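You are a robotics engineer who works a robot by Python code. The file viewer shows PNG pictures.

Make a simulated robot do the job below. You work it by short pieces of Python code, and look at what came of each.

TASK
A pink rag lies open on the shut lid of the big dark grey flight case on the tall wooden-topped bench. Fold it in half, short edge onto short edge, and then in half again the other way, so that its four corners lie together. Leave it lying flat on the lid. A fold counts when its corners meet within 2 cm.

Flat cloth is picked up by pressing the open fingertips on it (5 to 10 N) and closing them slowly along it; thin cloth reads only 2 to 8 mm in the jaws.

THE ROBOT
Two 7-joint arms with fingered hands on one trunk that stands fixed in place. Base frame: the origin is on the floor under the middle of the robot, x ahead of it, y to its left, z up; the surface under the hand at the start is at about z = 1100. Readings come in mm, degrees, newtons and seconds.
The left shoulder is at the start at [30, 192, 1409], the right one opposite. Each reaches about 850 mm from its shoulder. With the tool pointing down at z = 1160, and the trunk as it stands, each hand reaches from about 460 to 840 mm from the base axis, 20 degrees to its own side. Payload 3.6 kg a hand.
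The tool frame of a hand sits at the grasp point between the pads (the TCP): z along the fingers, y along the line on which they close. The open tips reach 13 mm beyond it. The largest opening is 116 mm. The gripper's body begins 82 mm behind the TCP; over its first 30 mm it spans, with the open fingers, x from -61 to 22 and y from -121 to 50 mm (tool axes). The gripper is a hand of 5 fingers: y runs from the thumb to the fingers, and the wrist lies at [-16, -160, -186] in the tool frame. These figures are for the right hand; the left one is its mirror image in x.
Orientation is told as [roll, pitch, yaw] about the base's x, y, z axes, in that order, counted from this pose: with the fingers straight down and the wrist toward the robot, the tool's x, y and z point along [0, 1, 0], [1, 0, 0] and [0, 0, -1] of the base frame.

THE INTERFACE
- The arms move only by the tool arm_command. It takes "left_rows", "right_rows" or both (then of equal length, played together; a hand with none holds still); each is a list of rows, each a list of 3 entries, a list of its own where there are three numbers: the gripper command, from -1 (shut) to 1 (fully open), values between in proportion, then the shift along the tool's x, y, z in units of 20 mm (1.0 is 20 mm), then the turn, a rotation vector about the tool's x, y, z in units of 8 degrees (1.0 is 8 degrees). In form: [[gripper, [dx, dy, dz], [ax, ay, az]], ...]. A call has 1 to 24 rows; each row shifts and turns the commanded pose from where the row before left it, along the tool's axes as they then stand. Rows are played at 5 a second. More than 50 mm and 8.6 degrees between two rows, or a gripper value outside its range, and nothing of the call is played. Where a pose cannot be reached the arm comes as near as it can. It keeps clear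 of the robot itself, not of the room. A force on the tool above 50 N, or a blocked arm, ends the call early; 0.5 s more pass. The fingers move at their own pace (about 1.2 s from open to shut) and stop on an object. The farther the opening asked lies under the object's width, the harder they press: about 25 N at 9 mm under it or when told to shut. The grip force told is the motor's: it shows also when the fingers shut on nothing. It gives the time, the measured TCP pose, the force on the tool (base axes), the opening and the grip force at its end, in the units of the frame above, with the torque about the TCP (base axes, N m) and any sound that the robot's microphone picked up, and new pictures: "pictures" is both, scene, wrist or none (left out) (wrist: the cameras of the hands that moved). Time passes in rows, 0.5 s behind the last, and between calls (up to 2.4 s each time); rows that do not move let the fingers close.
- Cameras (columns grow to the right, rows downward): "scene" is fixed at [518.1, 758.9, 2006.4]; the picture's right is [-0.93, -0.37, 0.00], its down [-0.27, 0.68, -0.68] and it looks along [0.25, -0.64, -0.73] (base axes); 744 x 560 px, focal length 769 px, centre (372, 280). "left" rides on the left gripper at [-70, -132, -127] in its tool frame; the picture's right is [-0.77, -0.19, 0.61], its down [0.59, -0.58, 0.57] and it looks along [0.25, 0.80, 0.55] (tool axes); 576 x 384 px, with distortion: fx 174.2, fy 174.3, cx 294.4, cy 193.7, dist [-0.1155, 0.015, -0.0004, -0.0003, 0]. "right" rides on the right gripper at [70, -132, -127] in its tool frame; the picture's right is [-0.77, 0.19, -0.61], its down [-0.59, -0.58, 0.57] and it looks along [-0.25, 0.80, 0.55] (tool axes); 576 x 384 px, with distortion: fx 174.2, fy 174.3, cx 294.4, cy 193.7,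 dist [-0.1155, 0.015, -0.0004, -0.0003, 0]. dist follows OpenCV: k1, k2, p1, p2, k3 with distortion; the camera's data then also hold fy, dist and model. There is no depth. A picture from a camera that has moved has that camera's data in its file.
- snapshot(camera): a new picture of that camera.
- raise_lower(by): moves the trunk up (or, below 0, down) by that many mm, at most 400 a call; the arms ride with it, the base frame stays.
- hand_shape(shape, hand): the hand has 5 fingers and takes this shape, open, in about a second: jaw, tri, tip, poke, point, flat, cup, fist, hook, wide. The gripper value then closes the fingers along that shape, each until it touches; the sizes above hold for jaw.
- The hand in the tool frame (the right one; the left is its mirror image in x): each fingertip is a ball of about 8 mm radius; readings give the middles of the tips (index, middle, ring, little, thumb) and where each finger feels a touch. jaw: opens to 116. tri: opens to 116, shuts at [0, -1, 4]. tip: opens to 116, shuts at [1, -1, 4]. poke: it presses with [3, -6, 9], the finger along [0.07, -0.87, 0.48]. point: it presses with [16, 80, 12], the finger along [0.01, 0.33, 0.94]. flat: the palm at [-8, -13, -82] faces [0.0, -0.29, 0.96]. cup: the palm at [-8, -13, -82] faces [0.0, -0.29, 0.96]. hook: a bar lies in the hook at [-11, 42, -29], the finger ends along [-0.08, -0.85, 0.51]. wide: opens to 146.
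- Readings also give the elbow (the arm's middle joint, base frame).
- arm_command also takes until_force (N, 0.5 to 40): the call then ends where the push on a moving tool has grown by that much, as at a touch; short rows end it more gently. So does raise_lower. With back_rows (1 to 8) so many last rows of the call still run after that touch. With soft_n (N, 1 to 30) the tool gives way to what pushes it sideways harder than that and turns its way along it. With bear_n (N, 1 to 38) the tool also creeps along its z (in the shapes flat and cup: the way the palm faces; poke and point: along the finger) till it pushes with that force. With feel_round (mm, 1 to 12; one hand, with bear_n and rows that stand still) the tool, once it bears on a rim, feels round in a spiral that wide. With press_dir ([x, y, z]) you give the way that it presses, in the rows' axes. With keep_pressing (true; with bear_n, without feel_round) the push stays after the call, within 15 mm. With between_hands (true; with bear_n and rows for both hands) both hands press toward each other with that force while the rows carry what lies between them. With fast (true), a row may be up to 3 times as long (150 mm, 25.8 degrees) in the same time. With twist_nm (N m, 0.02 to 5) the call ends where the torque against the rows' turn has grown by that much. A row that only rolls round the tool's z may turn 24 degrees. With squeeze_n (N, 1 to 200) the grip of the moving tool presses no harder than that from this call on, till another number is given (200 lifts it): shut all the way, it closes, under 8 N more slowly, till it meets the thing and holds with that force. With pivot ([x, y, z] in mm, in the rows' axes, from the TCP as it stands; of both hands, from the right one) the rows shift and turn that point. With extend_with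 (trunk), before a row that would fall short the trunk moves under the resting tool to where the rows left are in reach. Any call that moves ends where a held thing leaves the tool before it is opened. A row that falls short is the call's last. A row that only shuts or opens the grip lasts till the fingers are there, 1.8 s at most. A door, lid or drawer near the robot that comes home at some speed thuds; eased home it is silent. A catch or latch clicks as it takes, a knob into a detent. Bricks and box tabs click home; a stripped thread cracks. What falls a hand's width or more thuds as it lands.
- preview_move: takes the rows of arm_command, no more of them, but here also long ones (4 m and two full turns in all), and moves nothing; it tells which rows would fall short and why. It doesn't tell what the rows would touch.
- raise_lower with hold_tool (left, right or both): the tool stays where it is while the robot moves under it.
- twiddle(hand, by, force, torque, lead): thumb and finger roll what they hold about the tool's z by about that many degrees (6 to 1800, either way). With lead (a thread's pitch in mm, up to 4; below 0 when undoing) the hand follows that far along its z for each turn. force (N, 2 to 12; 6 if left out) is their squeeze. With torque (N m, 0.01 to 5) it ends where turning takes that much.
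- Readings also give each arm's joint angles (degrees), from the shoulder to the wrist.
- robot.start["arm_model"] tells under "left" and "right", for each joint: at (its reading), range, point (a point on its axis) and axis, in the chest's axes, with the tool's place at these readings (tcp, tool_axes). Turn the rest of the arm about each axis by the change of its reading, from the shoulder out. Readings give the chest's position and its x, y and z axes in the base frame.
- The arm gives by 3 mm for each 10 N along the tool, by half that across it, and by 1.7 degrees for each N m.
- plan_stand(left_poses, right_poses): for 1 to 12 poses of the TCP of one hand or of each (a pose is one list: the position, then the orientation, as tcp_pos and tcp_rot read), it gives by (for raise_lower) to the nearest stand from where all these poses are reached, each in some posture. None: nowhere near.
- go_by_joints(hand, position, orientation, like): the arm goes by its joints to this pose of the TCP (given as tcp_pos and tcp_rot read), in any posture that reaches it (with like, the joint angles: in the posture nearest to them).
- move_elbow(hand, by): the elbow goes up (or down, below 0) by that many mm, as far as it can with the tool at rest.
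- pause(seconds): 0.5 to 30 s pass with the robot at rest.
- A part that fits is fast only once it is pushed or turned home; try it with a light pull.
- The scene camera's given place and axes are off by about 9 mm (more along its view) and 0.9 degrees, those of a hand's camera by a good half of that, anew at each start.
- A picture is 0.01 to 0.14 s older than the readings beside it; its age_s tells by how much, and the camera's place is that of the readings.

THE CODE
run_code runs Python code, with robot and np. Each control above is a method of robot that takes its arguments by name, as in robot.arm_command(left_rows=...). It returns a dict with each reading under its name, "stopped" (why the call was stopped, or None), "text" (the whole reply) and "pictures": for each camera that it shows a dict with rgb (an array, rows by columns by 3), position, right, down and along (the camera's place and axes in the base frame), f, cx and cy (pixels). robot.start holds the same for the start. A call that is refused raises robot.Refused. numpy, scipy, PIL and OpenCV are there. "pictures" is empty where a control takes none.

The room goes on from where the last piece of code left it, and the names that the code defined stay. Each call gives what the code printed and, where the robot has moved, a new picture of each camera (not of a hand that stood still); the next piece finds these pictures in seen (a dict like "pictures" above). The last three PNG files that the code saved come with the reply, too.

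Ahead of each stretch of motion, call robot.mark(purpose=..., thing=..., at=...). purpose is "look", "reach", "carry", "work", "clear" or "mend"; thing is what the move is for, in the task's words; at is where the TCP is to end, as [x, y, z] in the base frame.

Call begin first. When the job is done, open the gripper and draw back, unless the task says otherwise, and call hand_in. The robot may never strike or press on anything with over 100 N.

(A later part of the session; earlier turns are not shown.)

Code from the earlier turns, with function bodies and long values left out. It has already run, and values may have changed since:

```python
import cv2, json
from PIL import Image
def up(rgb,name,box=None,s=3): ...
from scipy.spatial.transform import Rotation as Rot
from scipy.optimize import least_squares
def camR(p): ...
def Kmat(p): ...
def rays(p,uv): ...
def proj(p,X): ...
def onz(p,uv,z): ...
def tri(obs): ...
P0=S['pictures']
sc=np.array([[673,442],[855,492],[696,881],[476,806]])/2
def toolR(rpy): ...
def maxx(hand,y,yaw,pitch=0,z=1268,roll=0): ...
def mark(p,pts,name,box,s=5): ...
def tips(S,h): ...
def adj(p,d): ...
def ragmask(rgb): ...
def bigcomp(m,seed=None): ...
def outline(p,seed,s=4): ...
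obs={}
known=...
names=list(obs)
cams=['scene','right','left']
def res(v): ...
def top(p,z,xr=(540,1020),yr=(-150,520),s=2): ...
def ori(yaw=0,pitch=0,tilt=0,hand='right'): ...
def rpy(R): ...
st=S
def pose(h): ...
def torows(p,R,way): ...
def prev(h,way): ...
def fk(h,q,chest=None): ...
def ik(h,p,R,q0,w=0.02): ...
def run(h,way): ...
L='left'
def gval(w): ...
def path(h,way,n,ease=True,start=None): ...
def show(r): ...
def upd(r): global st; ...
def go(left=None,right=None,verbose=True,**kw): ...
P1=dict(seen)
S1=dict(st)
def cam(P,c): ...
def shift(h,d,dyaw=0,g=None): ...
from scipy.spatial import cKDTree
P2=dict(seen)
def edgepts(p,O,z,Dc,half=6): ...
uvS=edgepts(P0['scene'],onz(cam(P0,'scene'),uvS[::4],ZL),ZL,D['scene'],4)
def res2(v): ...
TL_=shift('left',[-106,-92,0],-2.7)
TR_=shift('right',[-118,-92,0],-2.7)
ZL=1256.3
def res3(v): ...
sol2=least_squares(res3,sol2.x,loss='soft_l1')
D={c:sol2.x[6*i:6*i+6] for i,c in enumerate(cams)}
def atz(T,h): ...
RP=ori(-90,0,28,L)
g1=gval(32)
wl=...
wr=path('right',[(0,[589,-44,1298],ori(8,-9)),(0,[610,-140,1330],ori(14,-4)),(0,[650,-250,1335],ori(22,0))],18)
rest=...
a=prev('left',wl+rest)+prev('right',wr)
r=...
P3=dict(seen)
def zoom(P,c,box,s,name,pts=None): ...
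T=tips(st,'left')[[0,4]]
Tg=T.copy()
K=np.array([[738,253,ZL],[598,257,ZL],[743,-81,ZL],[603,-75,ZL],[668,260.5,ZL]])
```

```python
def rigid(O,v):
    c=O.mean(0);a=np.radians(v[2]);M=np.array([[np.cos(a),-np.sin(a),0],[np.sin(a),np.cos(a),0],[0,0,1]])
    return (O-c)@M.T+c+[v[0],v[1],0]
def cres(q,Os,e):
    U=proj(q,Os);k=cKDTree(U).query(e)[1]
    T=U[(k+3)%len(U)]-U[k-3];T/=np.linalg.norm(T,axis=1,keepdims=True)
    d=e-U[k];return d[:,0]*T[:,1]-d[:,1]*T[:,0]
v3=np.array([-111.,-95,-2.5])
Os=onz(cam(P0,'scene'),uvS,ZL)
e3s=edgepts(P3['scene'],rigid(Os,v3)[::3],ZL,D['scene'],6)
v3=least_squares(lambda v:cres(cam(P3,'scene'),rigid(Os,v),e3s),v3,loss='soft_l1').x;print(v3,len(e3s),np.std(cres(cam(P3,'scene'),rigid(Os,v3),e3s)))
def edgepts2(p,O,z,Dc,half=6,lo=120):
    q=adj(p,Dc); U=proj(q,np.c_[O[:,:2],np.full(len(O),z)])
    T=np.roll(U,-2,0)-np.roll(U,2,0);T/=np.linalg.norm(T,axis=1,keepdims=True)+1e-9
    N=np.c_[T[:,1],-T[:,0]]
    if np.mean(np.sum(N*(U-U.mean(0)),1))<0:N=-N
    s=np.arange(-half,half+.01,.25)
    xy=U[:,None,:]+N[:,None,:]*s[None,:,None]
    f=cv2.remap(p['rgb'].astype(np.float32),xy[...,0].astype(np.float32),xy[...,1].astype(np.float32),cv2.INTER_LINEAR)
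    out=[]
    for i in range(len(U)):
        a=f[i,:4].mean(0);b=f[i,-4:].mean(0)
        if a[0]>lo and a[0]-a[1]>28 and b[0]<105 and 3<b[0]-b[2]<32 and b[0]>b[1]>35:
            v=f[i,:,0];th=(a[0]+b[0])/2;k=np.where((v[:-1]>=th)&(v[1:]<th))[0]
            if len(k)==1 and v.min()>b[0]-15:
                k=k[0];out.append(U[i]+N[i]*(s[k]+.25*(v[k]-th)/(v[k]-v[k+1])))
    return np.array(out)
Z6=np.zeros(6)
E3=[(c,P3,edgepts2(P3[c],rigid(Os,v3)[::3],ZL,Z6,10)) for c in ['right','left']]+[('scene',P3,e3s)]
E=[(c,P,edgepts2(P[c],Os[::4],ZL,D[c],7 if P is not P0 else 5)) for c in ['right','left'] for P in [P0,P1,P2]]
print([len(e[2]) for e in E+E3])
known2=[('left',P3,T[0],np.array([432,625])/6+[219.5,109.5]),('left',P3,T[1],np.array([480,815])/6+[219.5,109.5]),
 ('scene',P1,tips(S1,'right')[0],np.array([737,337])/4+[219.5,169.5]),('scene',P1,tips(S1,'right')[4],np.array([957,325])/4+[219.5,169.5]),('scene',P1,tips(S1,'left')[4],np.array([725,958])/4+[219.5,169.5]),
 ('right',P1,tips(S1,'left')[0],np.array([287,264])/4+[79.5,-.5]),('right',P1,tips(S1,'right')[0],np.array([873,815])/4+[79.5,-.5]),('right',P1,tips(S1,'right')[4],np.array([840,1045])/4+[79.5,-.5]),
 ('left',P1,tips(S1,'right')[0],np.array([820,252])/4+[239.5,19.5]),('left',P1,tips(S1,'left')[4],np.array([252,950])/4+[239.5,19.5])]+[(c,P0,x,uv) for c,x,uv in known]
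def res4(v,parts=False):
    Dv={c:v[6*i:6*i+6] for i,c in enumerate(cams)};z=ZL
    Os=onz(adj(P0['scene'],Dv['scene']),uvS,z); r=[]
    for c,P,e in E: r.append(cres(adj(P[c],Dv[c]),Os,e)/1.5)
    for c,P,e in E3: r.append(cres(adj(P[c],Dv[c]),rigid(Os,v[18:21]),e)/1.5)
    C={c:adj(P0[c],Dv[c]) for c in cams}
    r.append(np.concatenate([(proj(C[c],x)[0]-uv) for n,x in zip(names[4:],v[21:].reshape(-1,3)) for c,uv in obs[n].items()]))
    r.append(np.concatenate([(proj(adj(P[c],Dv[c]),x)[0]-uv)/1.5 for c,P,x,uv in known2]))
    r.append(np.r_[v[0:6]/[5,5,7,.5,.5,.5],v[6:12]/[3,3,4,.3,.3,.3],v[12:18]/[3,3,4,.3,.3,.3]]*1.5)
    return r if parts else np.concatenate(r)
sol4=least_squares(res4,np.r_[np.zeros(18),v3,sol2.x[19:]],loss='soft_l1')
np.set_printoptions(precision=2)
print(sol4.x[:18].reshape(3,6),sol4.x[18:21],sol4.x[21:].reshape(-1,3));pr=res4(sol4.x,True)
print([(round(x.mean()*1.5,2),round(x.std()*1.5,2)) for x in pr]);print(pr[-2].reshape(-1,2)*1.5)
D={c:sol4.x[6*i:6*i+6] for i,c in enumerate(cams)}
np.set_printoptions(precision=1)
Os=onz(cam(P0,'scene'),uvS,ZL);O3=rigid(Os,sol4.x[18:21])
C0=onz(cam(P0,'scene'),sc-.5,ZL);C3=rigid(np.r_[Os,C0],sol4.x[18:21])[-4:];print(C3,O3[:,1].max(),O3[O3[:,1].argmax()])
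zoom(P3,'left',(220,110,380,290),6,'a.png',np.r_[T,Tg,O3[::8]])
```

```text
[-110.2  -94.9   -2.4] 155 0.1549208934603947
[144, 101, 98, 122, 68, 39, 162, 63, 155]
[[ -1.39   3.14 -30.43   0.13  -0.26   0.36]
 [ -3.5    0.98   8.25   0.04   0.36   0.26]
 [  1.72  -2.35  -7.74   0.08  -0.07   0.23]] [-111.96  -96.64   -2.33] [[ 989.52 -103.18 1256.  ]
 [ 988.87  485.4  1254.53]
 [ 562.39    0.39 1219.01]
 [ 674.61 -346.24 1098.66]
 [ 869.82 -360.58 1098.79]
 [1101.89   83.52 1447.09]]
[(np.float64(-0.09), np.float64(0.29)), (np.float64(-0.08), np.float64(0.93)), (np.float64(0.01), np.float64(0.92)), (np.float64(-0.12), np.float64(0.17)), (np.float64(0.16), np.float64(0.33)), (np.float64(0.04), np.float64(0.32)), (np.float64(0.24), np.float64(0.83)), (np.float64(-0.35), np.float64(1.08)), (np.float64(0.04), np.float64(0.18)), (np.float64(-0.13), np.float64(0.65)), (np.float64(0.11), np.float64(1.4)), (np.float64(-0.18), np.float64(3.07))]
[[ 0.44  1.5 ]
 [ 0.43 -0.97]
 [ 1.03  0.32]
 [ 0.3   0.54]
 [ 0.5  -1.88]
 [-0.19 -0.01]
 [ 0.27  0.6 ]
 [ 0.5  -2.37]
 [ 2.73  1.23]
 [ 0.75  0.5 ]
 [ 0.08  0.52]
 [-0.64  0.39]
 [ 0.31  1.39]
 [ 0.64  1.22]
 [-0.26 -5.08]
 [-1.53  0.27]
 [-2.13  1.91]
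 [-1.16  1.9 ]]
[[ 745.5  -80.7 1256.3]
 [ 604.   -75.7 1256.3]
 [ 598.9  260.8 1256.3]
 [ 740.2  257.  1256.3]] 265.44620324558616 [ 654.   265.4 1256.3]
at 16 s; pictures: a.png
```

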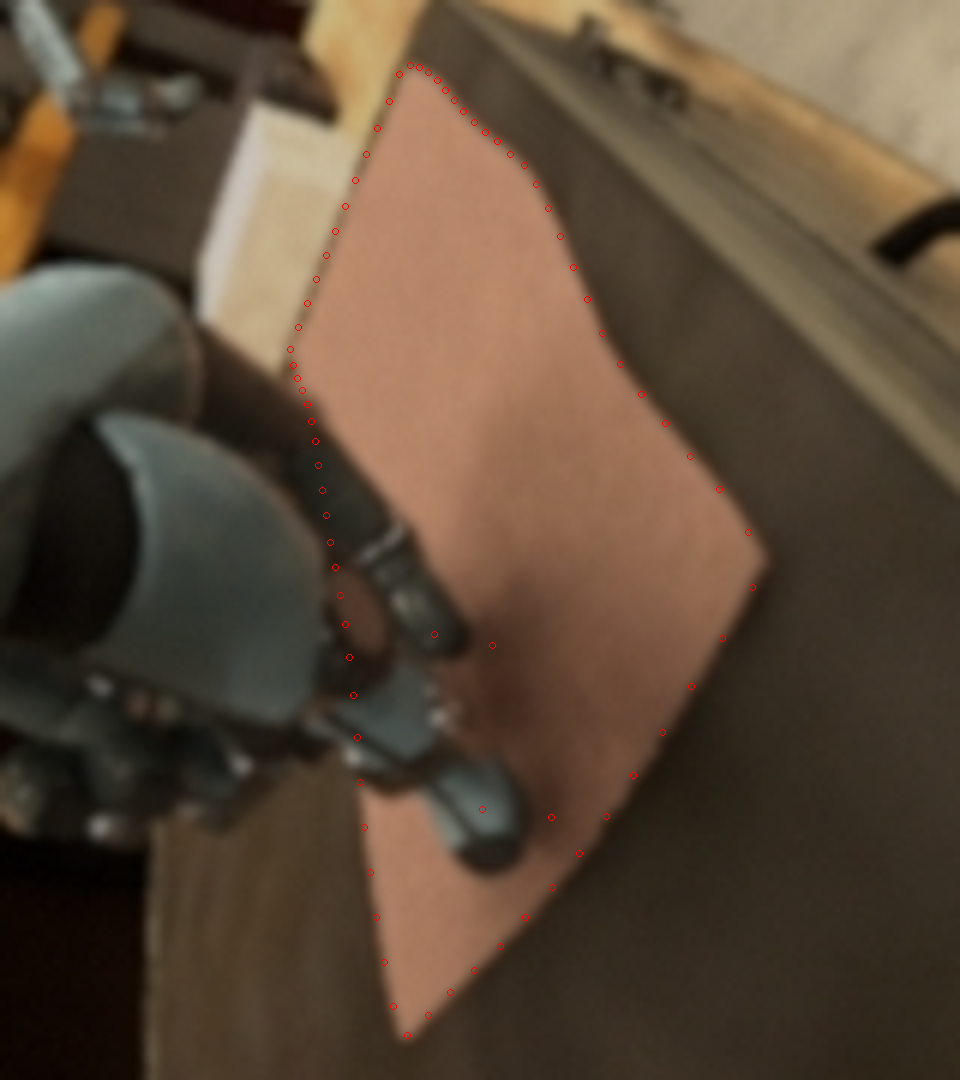

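```python
def down(h): return (pose(h)[1].T@np.array([0,0,-1.])).tolist()
p,R=pose('left')
tgt=np.array([667.,232.,1270.5])
w=[(g1,p+(tgt-p)*.6,RP),(g1,tgt,RP)]+[(g1,tgt,RP)]*4
robot.mark(purpose='reach',thing='left short edge of the pink rag',at=[667,232,1268])
r=go(w,bear_n=6,press_dir=down('left'),keep_pressing=True)
print(tips(st,'left'))
```

```text
time_s: 17.4
left_tcp_pos: [667.9, 231.3, 1268.6]
left_tcp_rot: [28.1, -0.1, -90.3]
left_wrist_force: [-0.4, -0.2, 6.0]
left_mean force: [-1.05, -0.06, 6.05]
left_still pressing with: 6
left_moment: [-0.08, 0.03, 0.01]
left_gripper_width: 31.4
left_grasp_force: 0.1
left_shape: tip
left_fingertips: [[-0.1, 24.5, 3.7], [9.7, -19.4, -41.9], [26.0, -27.5, -51.1], [36.9, -28.7, -59.3], [0.2, -24.3, 4.6]]
left_touch: [[-3.8, 23.0, 12.6], -, -, -, -]
left_joint angles: [69.9, 44.5, -22.8, 34.3, 100.1, -85.8, -105.0]
left_elbow: [316.4, 337.2, 1389.7]
right_tcp_pos: [650.1, -247.7, 1334.1]
right_tcp_rot: [0.2, 0.2, 21.6]
right_wrist_force: [-0.5, -0.1, 0.1]
right_mean force: [-0.08, -0.12, 0.51]
right_moment: [-0.01, 0.03, 0.01]
right_gripper_width: 58.5
right_grasp_force: 0.0
right_shape: jaw
right_fingertips: [[7.3, 37.7, 5.0], [-9.5, 37.1, 3.7], [-26.5, 38.0, -0.8], [-43.7, 40.8, -16.6], [0.0, -38.1, 5.3]]
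right_joint angles: [78.0, 71.7, -60.5, 81.2, -89.7, 52.7, -173.0]
right_elbow: [244.0, -426.9, 1466.6]
left joints allow a turn about the tool's z of: [0.0, -50.0]
trunk travel left (down, up): [-600.0, 162.0]
chest position: [1.3, 0.1, 1408.4]
chest axes: [[1.0, 0.0001, -0.0074], [-0.0001, 1.0, 0.0001], [0.0074, -0.0001, 1.0]]
[[ 669.4  206.8 1265.3]
 [ 656.8  250.8 1310.1]
 [ 666.9  258.9 1325.9]
 [ 672.7  260.1 1338.2]
 [ 670.4  255.6 1264.6]]
at 17 s; pictures: scene, left
```

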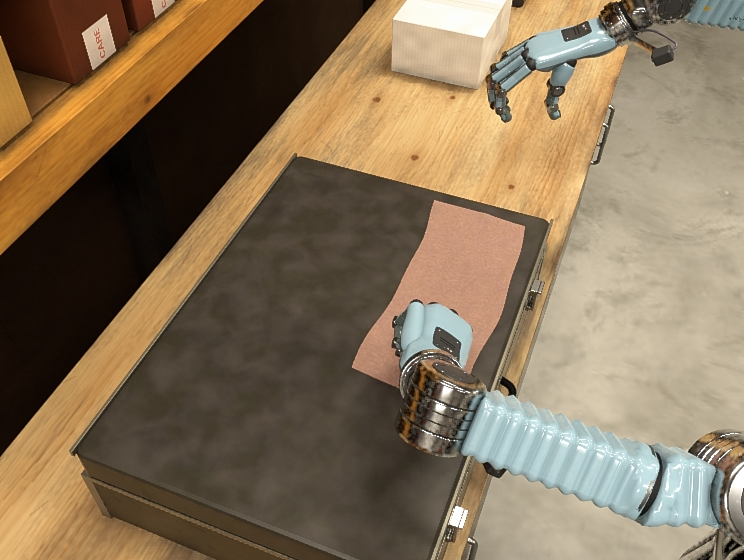

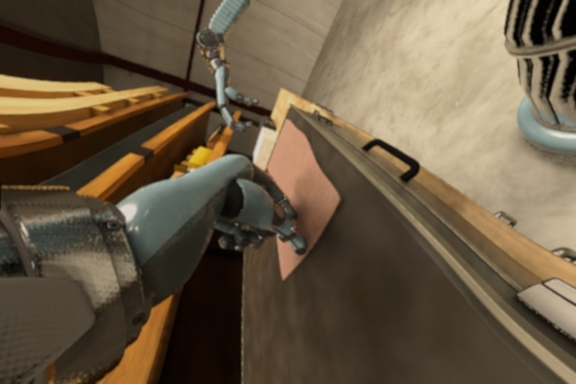

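```python
robot.mark(purpose='work',thing='left short edge of the pink rag',at=[668,231,1268])
p,R=pose('left');R1=R@Rot.from_euler('x',0,degrees=True).as_matrix()
R1=Rot.from_euler('x',-1.2,degrees=True).as_matrix()@R   # thumb side a little lower
print((R1@np.array([0,-24,4.]))[2],(R@np.array([0,-24,4.]))[2])
w=[(gval(x),p,R1) for x in [28,24,20,16,12,8,4,0,0,0]]
r=go(w,bear_n=6,press_dir=down('left'))
print(tips(st,'left'))
def snap(cs=('scene','right','left')): return {c:robot.snapshot(camera=c)['pictures'][c] for c in cs}
P=snap()
zoom(P,'left',(220,110,380,290),6,'a.png');zoom(P,'right',(30,0,260,180),5,'b.png');zoom(P,'scene',(320,180,560,430),4,'c.png')
```

```text
-4.07188178402352 -3.5703899706293982
time_s: 20.1
left_tcp_pos: [667.7, 231.6, 1269.0]
left_tcp_rot: [28.0, -1.2, -90.1]
left_wrist_force: [0.5, -0.9, 2.9]
left_mean force: [-0.13, 0.37, 6.24]
left_moment: [-0.08, -0.02, -0.02]
left_gripper_width: 0.1
left_grasp_force: 24.6
left_shape: tip
left_fingertips: [[-1.8, 4.2, 3.9], [9.8, -23.4, -44.7], [25.5, -27.6, -63.0], [38.1, -26.8, -71.1], [0.2, -9.1, 2.4]]
left_touch: [[-5.8, 1.7, 12.2], -, -, -, -]
left_joint angles: [69.9, 44.4, -22.2, 33.5, 100.5, -86.1, -105.5]
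left_elbow: [316.7, 338.5, 1390.2]
right_tcp_pos: [650.5, -247.4, 1334.0]
right_tcp_rot: [0.2, 0.2, 21.6]
right_wrist_force: [0.2, 1.1, -0.5]
right_mean force: [-0.1, 0.02, -0.11]
right_moment: [0.03, 0.02, 0.04]
right_gripper_width: 58.5
right_grasp_force: 0.1
right_shape: jaw
right_fingertips: [[7.3, 37.7, 5.0], [-9.5, 37.1, 3.7], [-26.5, 38.0, -0.8], [-43.7, 40.8, -16.6], [0.0, -38.1, 5.3]]
right_joint angles: [78.0, 71.7, -60.5, 81.2, -89.7, 52.7, -173.0]
right_elbow: [244.0, -426.9, 1466.6]
left joints allow a turn about the tool's z of: [0.0, -50.0]
trunk travel left (down, up): [-600.0, 162.0]
chest position: [1.6, 0.1, 1408.3]
chest axes: [[1.0, 0.0001, -0.0077], [-0.0001, 1.0, 0.0002], [0.0077, -0.0002, 1.0]]
[[ 667.9  227.3 1264.8]
 [ 655.4  255.9 1312.6]
 [ 660.7  260.6 1336. ]
 [ 668.   260.1 1349.1]
 [ 669.   240.7 1266.8]]
at 21 s; pictures: scene, left, a.png, b.png, c.png
```

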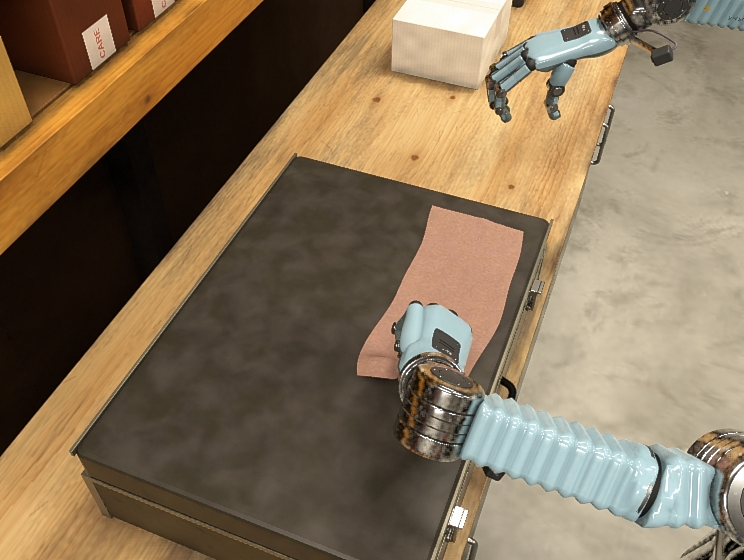

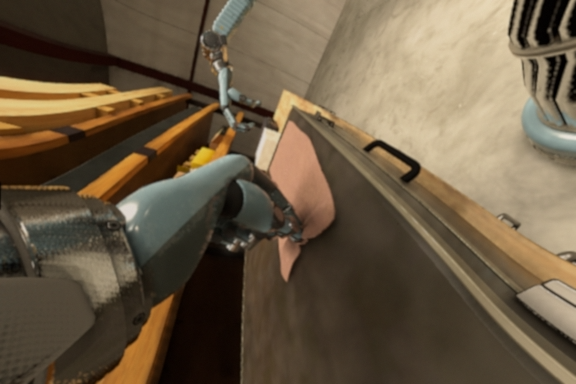

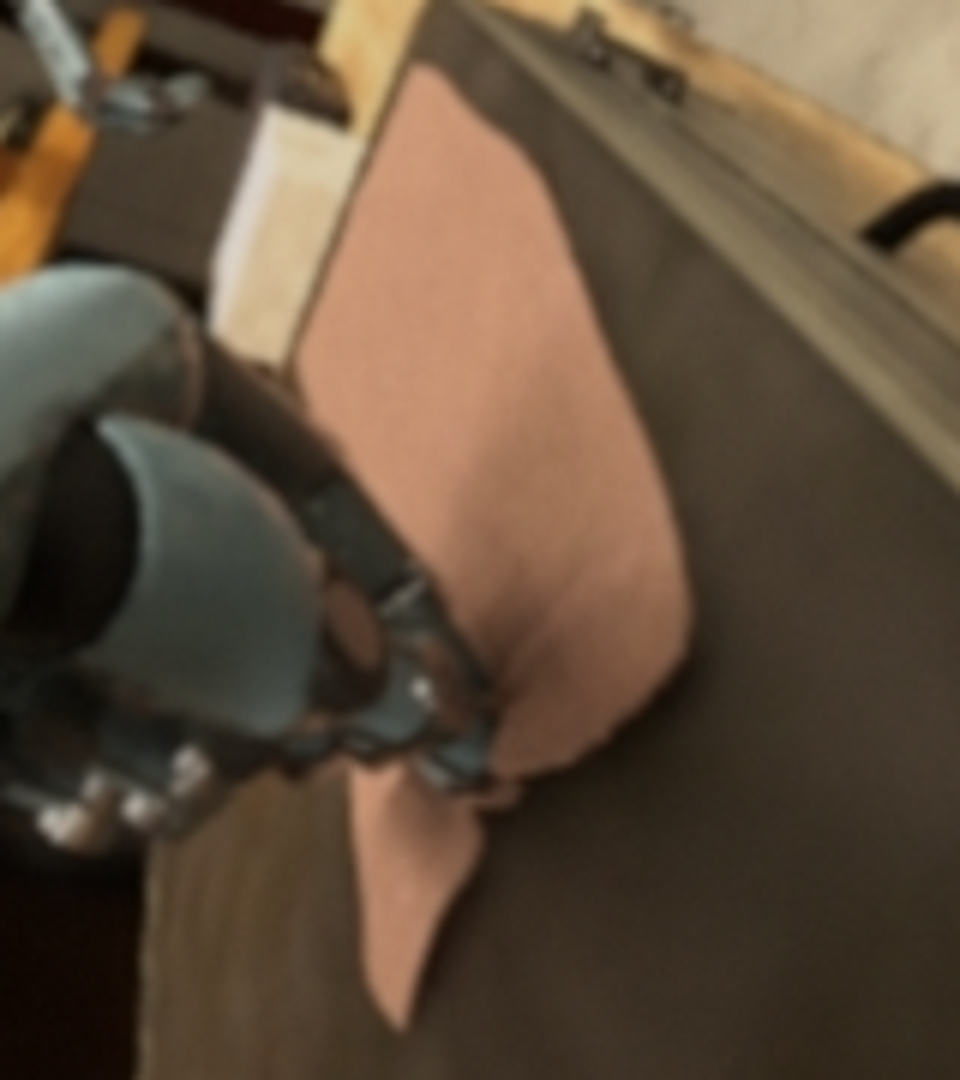

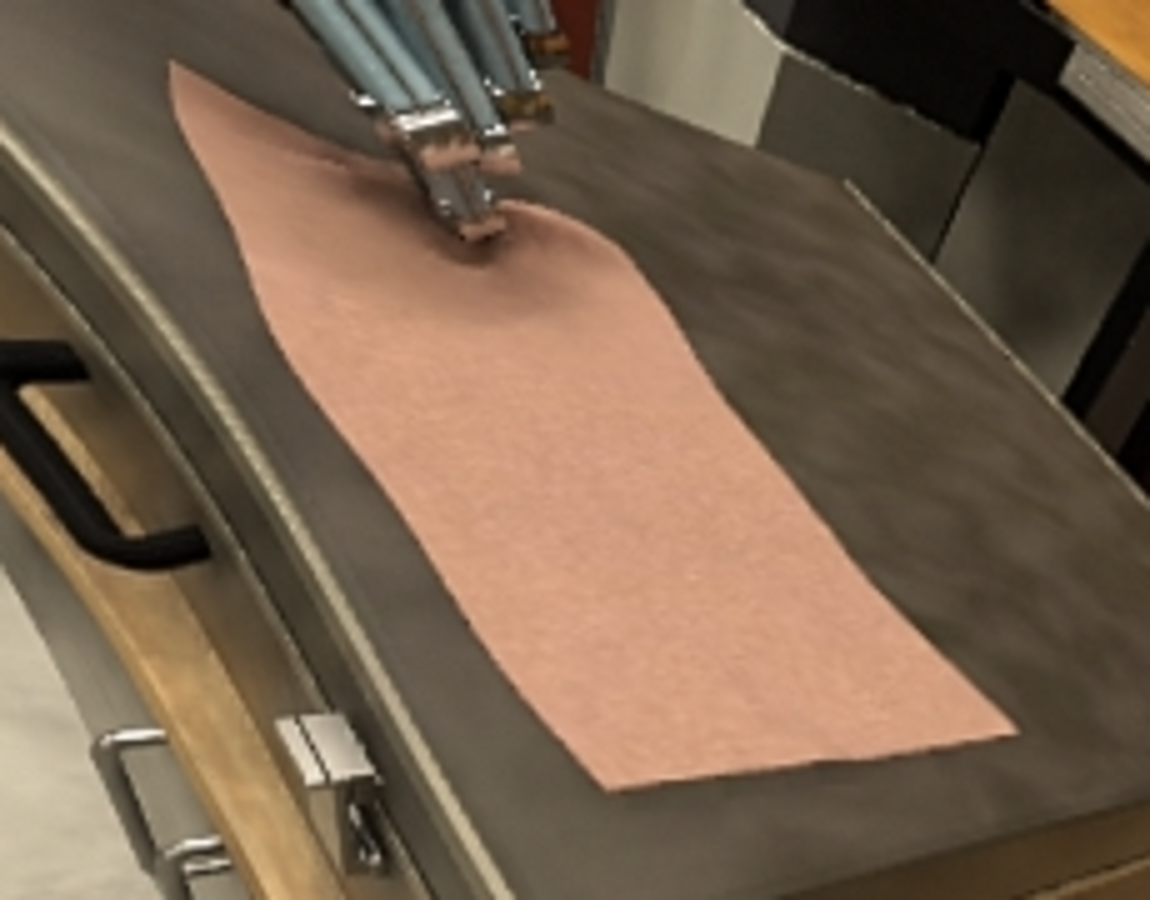

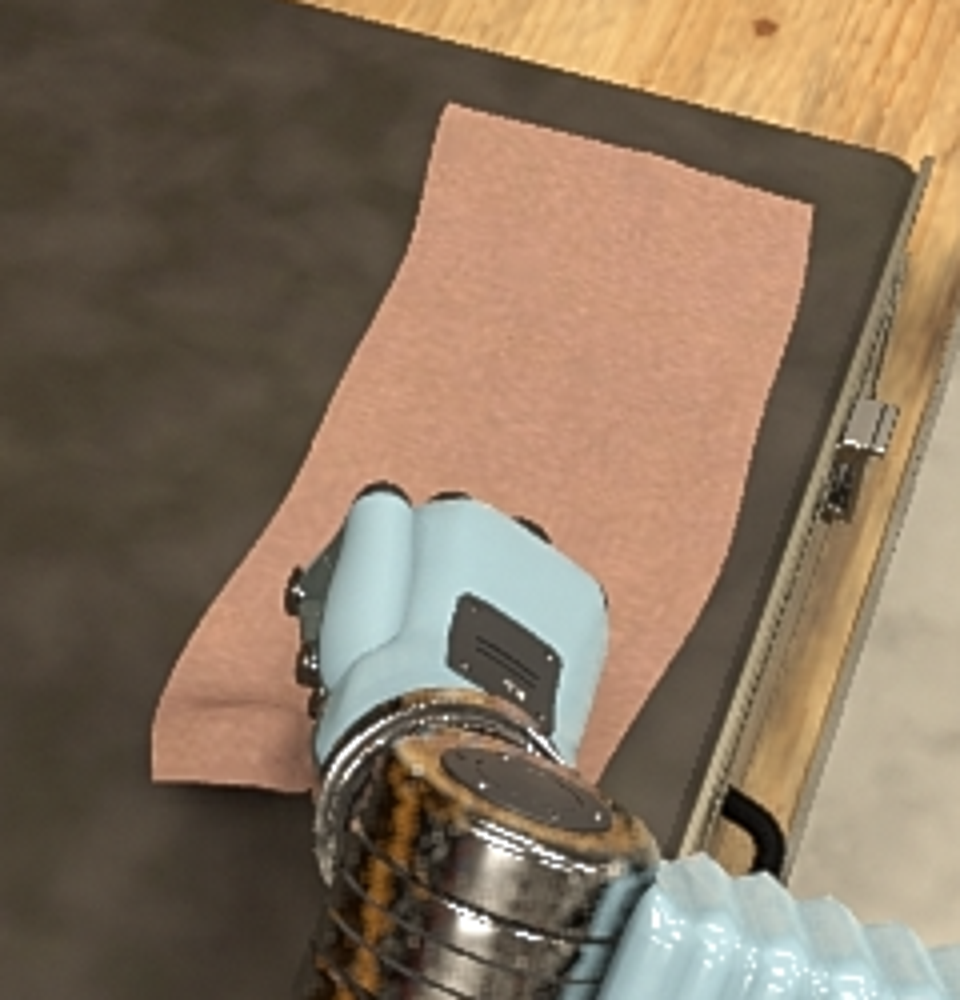

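```python
robot.mark(purpose='work',thing='first fold of the pink rag',at=[672,-45,1280])
wl=path('left',[(-1,[668,222,1292],RP),(-1,[669,185,1335],ori(-90,-3,28,L))],8)
r=go(wl,verbose=False);print(st.get('left_fingertips'),r.get('left_touch'))
P=snap()
zoom(P,'left',(220,110,400,310),5,'a.png');zoom(P,'right',(30,0,260,180),5,'b.png');zoom(P,'scene',(320,180,560,430),4,'c.png')
```

```text
stopped None; time_s 23.0; left_tcp_pos [668.7, 185.9, 1333.0]; left_tcp_rot [27.9, 3.0, -90.0]; left_wrist_force [-0.3, -0.8, -0.7]; left_gripper_width 0.1; left_grasp_force 11.0; right_tcp_pos [650.6, -247.4, 1334.0]; right_tcp_rot [0.2, 0.2, 21.6]; right_wrist_force [0.5, 0.1, -0.7]; right_gripper_width 58.5; right_grasp_force 0.1; 
[[-2.3, 5.2, 4.3], [10.4, -25.7, -46.1], [25.6, -24.5, -65.2], [38.1, -26.9, -71.8], [-0.6, -8.9, 2.5]] None
at 23 s; pictures: scene, left, a.png, b.png, c.png
```

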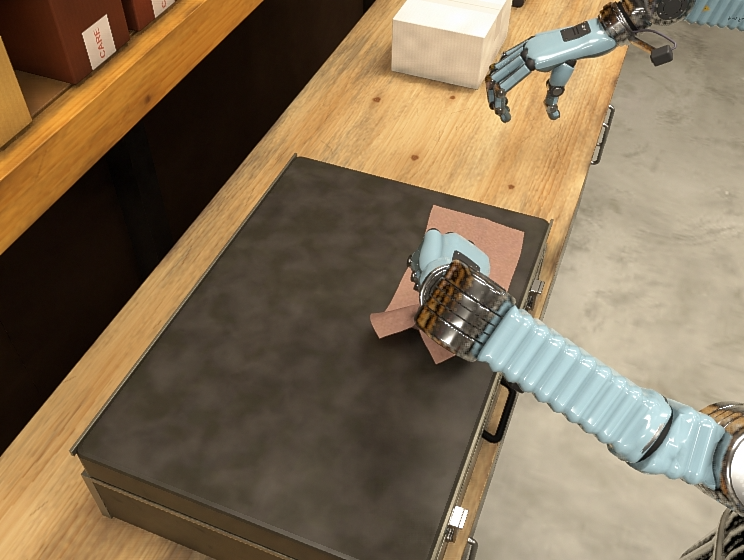

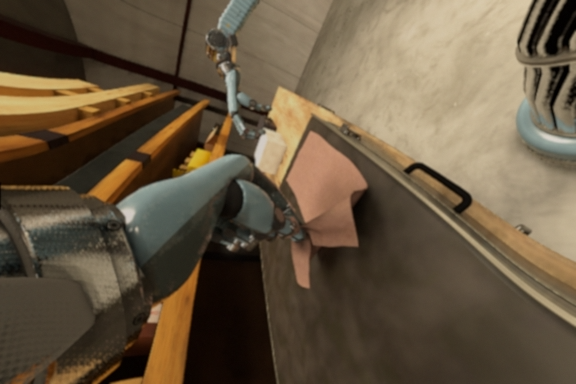

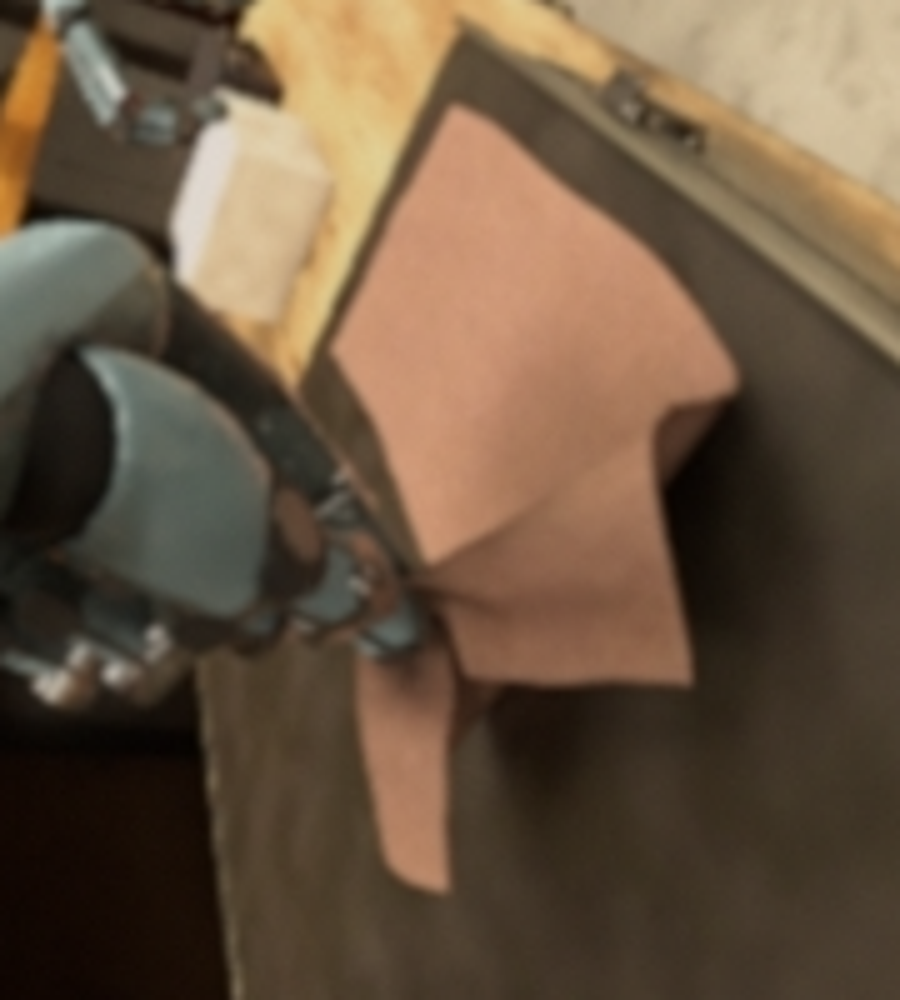

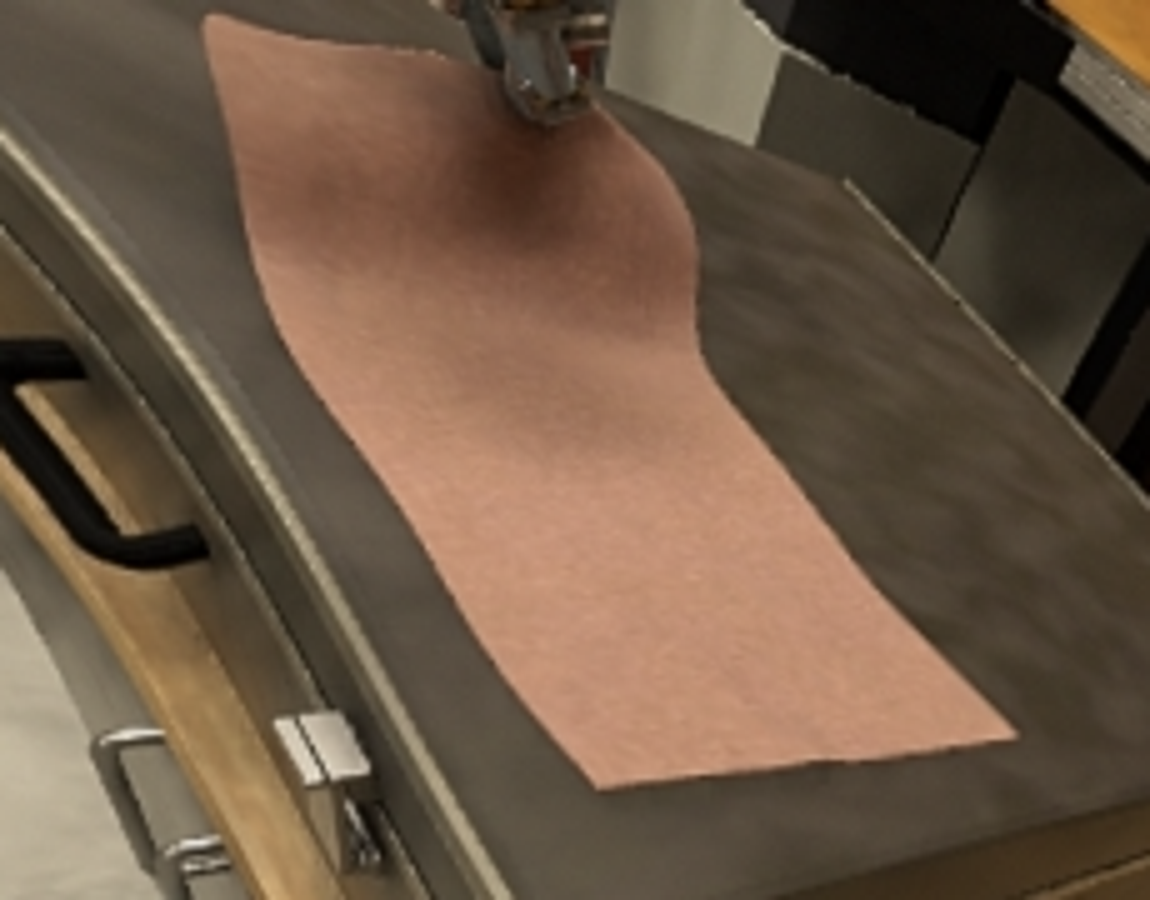

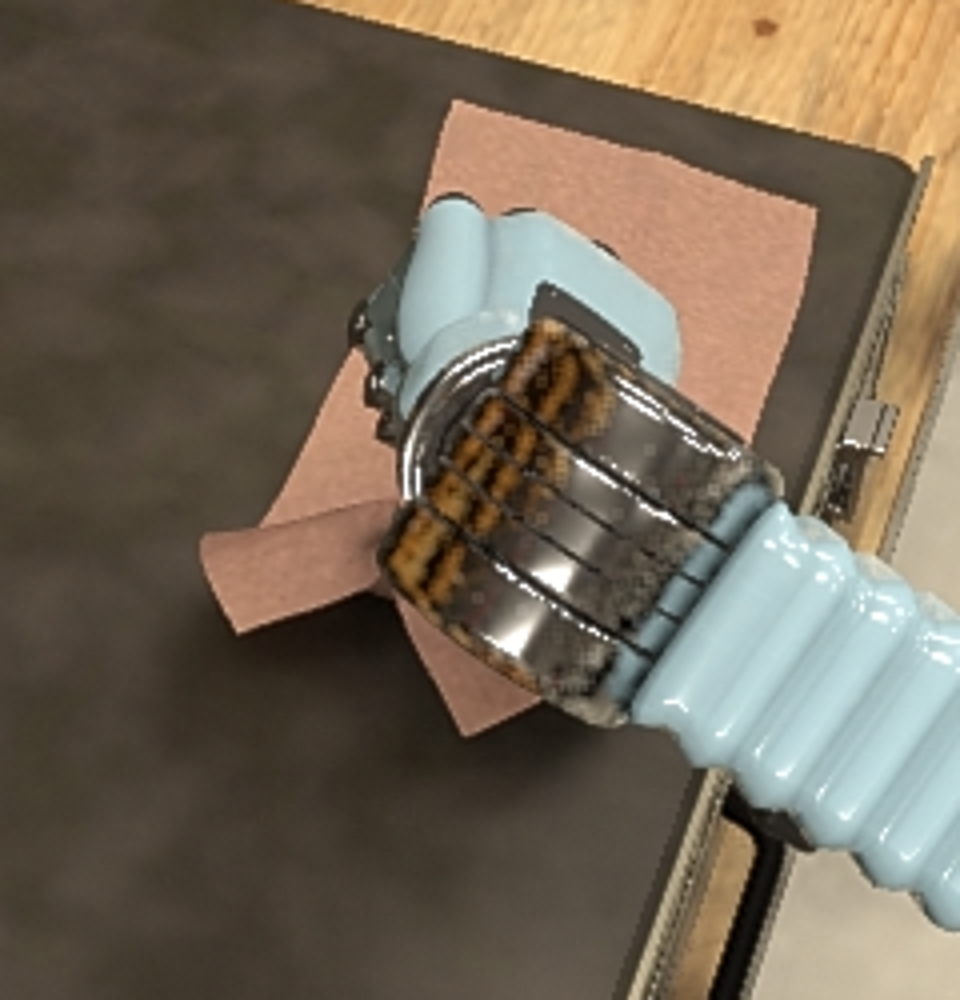

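```python
def uvz(xy,box,s): return np.array(xy)/s+np.array(box[:2])-.5
bl=(220,110);bs=(320,180);br=(30,0)
print('near',tri([(cam(P,'left'),uvz((693,686),bl,5)),(cam(P,'scene'),uvz((467,737),bs,4))]))
print('far',tri([(cam(P,'left'),uvz((447,890),bl,5)),(cam(P,'scene'),uvz((238,634),bs,4))]))
print('far ridge',tri([(cam(P,'left'),uvz((388,866),bl,5)),(cam(P,'scene'),uvz((200,545),bs,4))]))
print('bottom corners',onz(cam(P,'scene'),[uvz((454,99),bs,4),uvz((818,208),bs,4)],ZL))
print(tips(st,'left')[[0,4]])
```

```text
near (array([ 639.5,  234.2, 1285.7]), [array([0.5, 0.3]), array([ 0.1, -0.4])])
far (array([ 711.6,  238.2, 1306.7]), [array([0.8, 0.7]), array([ 0.3, -0.9])])
far ridge (array([ 733.6,  217.4, 1309.4]), [array([-1.6, -1.7]), array([-0.8,  2.2])])
bottom corners [[ 743.8  -69.1 1256.3]
 [ 601.7  -62.5 1256.3]]
[[ 668.7  181.  1327.9]
 [ 669.3  194.9 1331. ]]
at 23 s; pictures: none, as the robot has not moved
```

```python
for pit in [-25,-35,-45,-55]:
  for tl in [28,35]:
    wl=path('left',[(-1,[670,110,1372],ori(-90,pit*.4,tl,L)),(-1,[672,30,1345],ori(-90,pit*.8,tl,L)),(-1,[672,-15,1305],ori(-90,pit,tl,L))],14)
    print(pit,tl,prev('left',wl+[(-1,[672,-45,1280],ori(-90,pit,tl,L)),(-1,[672,-85,1275],ori(-90,pit,tl,L))]).split('\n')[0][:160])
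```

```text
-25 28 every row is in reach
-25 35 every row is in reach
-35 28 left hand would fall short: row 16 (row 16: the arm is stretched; short by 23.0 mm and 0.0 degrees; no clear posture reaches the last pose from here; it does wi
-35 35 every row is in reach
-45 28 left hand would fall short: row 14, 15, 16 (row 14: the arm is stretched; short by 6.0 mm and 1.0 degrees; no clear posture reaches the last pose from here; it 
-45 35 left hand would fall short: row 16 (row 16: the arm is stretched; short by 8.0 mm and 0.0 degrees; the last pose is in reach with the trunk moved by 50.0 mm; wi
-55 28 left hand would fall short: row 12, 13, 14, 15, 16 (row 12: the arm is stretched; short by 10.0 mm and 2.0 degrees; no clear posture reaches the last pose from 
-55 35 left hand would fall short: row 15, 16 (row 15: the arm is stretched; short by 15.0 mm and 0.0 degrees; no clear posture reaches the last pose from here; it doe
at 23 s; pictures: scene
```

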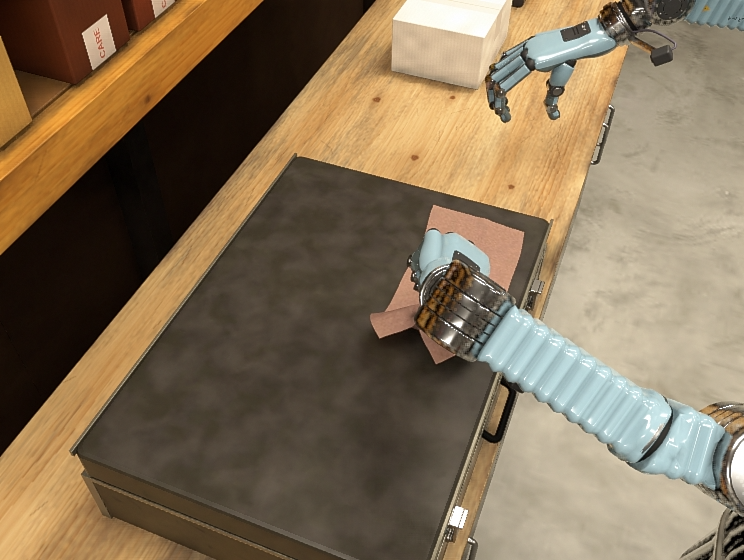

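```python
wl=path('left',[(-1,[670,115,1372],ori(-90,-14,28,L)),(-1,[672,45,1355],ori(-90,-27,28,L)),(-1,[672,-5,1315],ori(-90,-35,28,L))],16)
r=go(wl,verbose=False)
P=snap()
zoom(P,'left',(220,110,420,330),5,'a.png');zoom(P,'right',(30,0,260,180),5,'b.png');zoom(P,'scene',(340,120,580,370),4,'c.png')
```

```text
stopped None; time_s 27.0; left_tcp_pos [674.7, -3.9, 1313.2]; left_tcp_rot [28.3, 34.9, -89.8]; left_wrist_force [1.0, 0.0, 0.5]; left_gripper_width 0.1; left_grasp_force 11.5; right_tcp_pos [650.2, -247.5, 1333.5]; right_tcp_rot [0.2, 0.2, 21.6]; right_wrist_force [-0.8, 0.5, -0.4]; right_gripper_width 58.5; right_grasp_force 0.0;
at 27 s; pictures: scene, left, a.png, b.png, c.png
```

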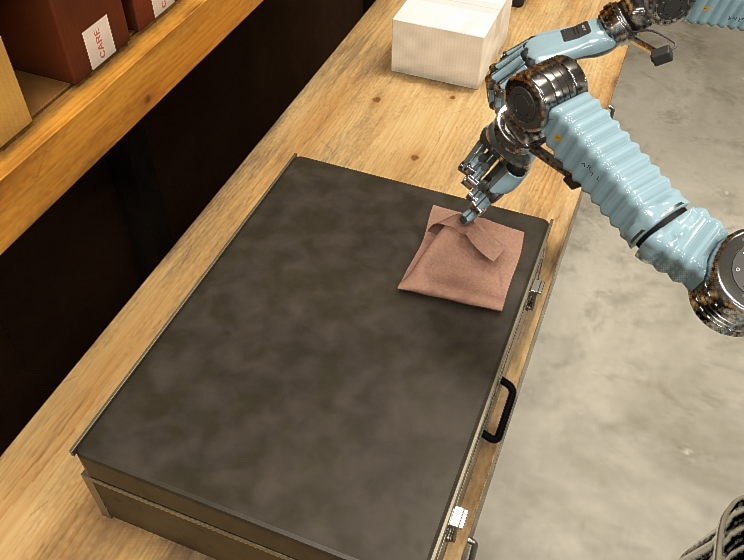

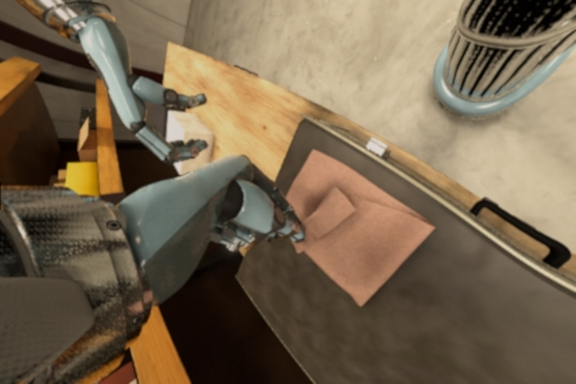

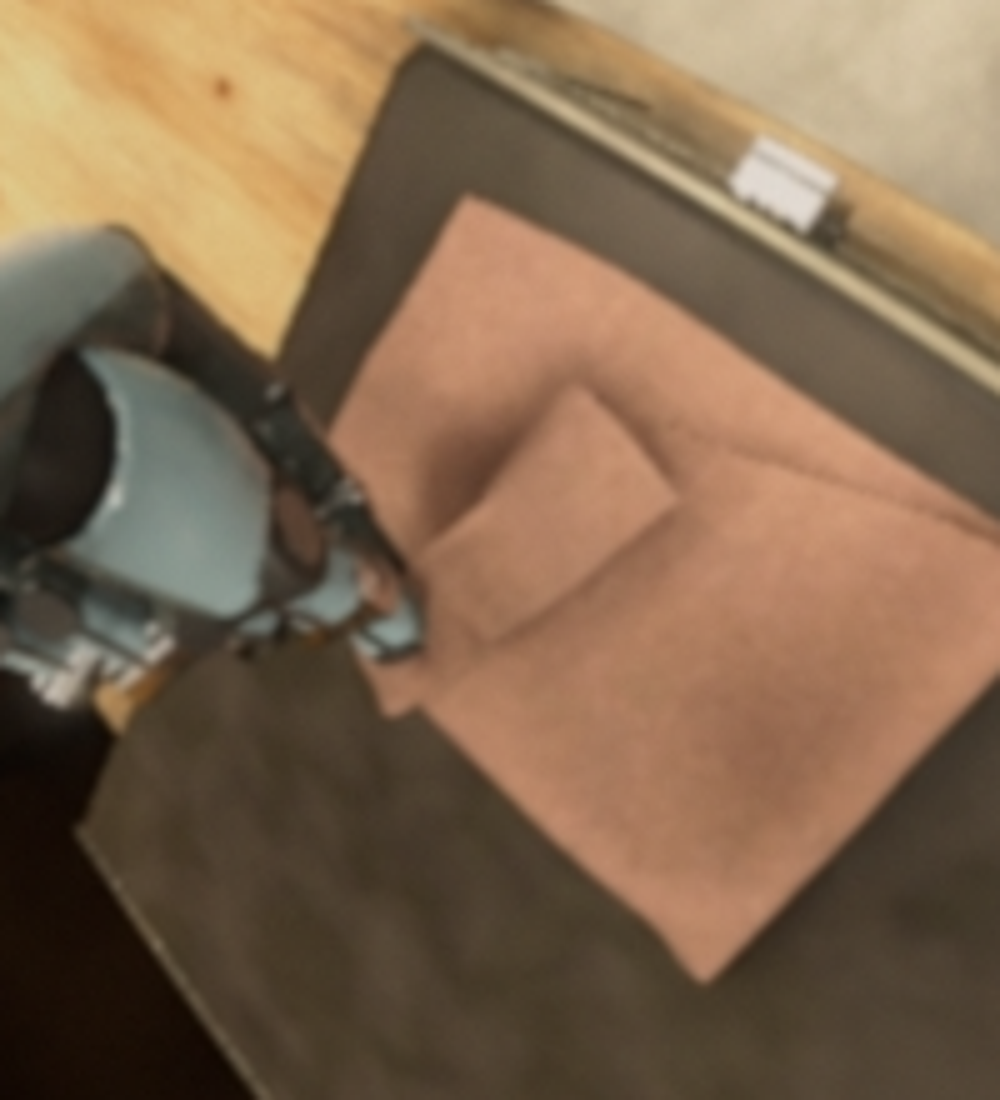

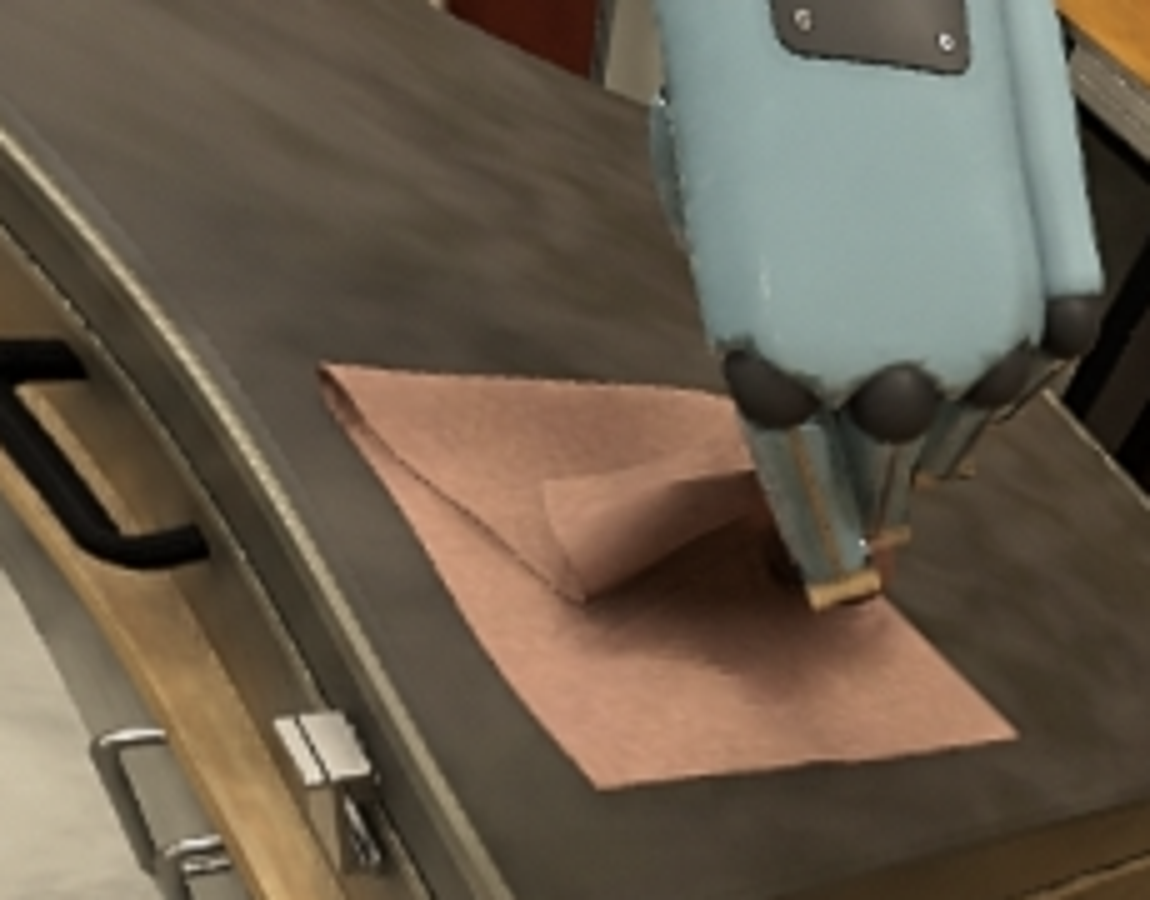

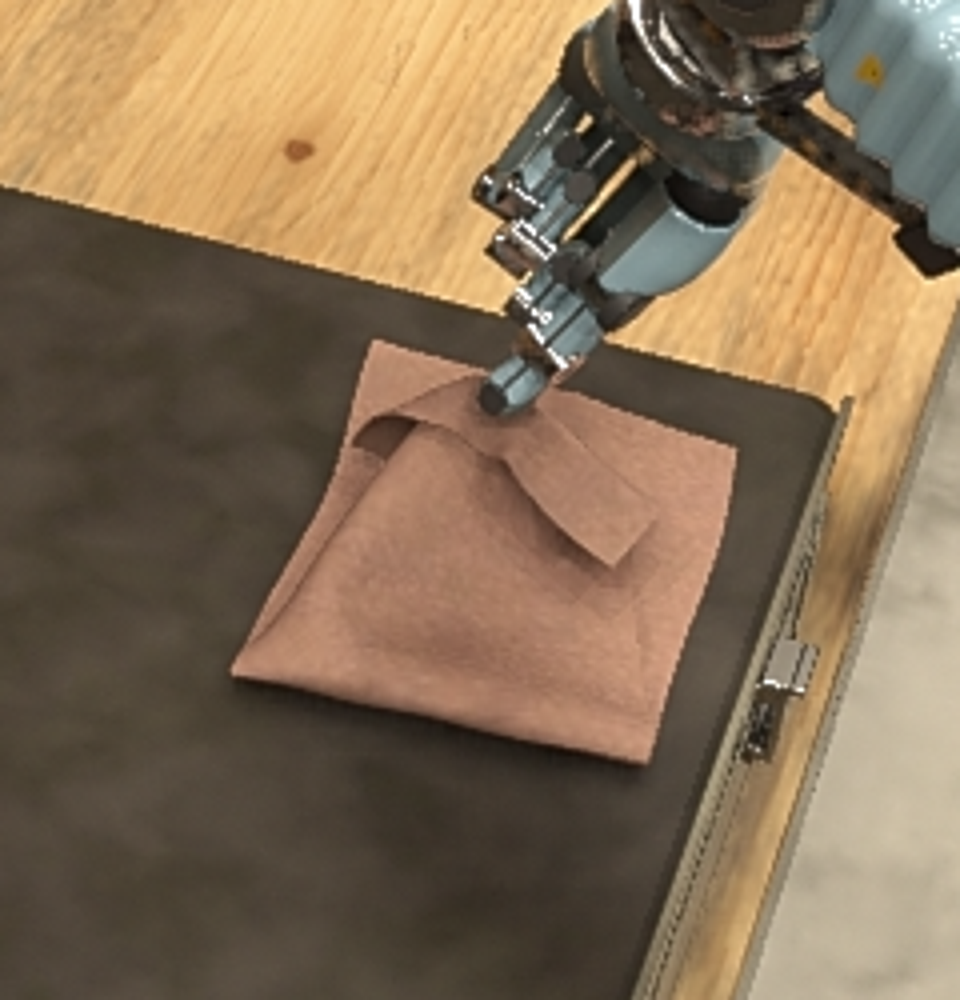

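```python
P4=P;S4=dict(st)
bl=(220,110);bs=(340,120);br=(30,0)
def T3(P,**k):
    o=[]
    for c,(xy,b,s) in k.items(): o.append((cam(P,c),uvz(xy,b,s)))
    X,e=tri(o);return X,np.abs(e).max().round(1)
print('near corner',T3(P,left=((679,497),bl,5),scene=((613,567),bs,4),right=((543,483),br,5)))
print('near ridge end',T3(P,left=((578,383),bl,5),scene=((655,520),bs,4),right=((587,598),br,5)))
print('edge mid',T3(P,left=((490,642),bl,5),scene=((502,458),bs,4)))
print('far fold end',T3(P,left=((706,986),bl,5),scene=((231,670),bs,4)))
print('near fold end',T3(P,left=((1075,585),bl,5),scene=((651,760),bs,4),right=((322,366),br,5)))
print('far corner',T3(P,left=((392,718),bl,5),scene=((385,415),bs,4)))
print('bottom corners',onz(cam(P,'scene'),[uvz((374,339),bs,4),uvz((738,448),bs,4)],ZL))
print(tips(st,'left')[[0,4]])
Image.fromarray(np.hstack([top(cam(P,c),ZL+5,(560,790),(-110,140),3) for c in ['scene','left']])).save('t.png')
```

```text
near corner (array([ 625. ,   35.2, 1277.2]), np.float64(0.9))
near ridge end (array([ 621.6,   -2.6, 1267.2]), np.float64(2.3))
edge mid (array([ 669. ,   26.7, 1305.4]), np.float64(0.2))
far fold end (array([ 732. ,  118.1, 1265.5]), np.float64(0.0))
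near fold end (array([ 592.5,  103.8, 1264.9]), np.float64(1.4))
far corner (array([ 714. ,   15.8, 1299.7]), np.float64(0.4))
bottom corners [[ 743.8  -69.1 1256.3]
 [ 601.7  -62.5 1256.3]]
[[ 674.7   -5.4 1306.2]
 [ 675.3    4.8 1316.3]]
at 27 s; pictures: t.png
```

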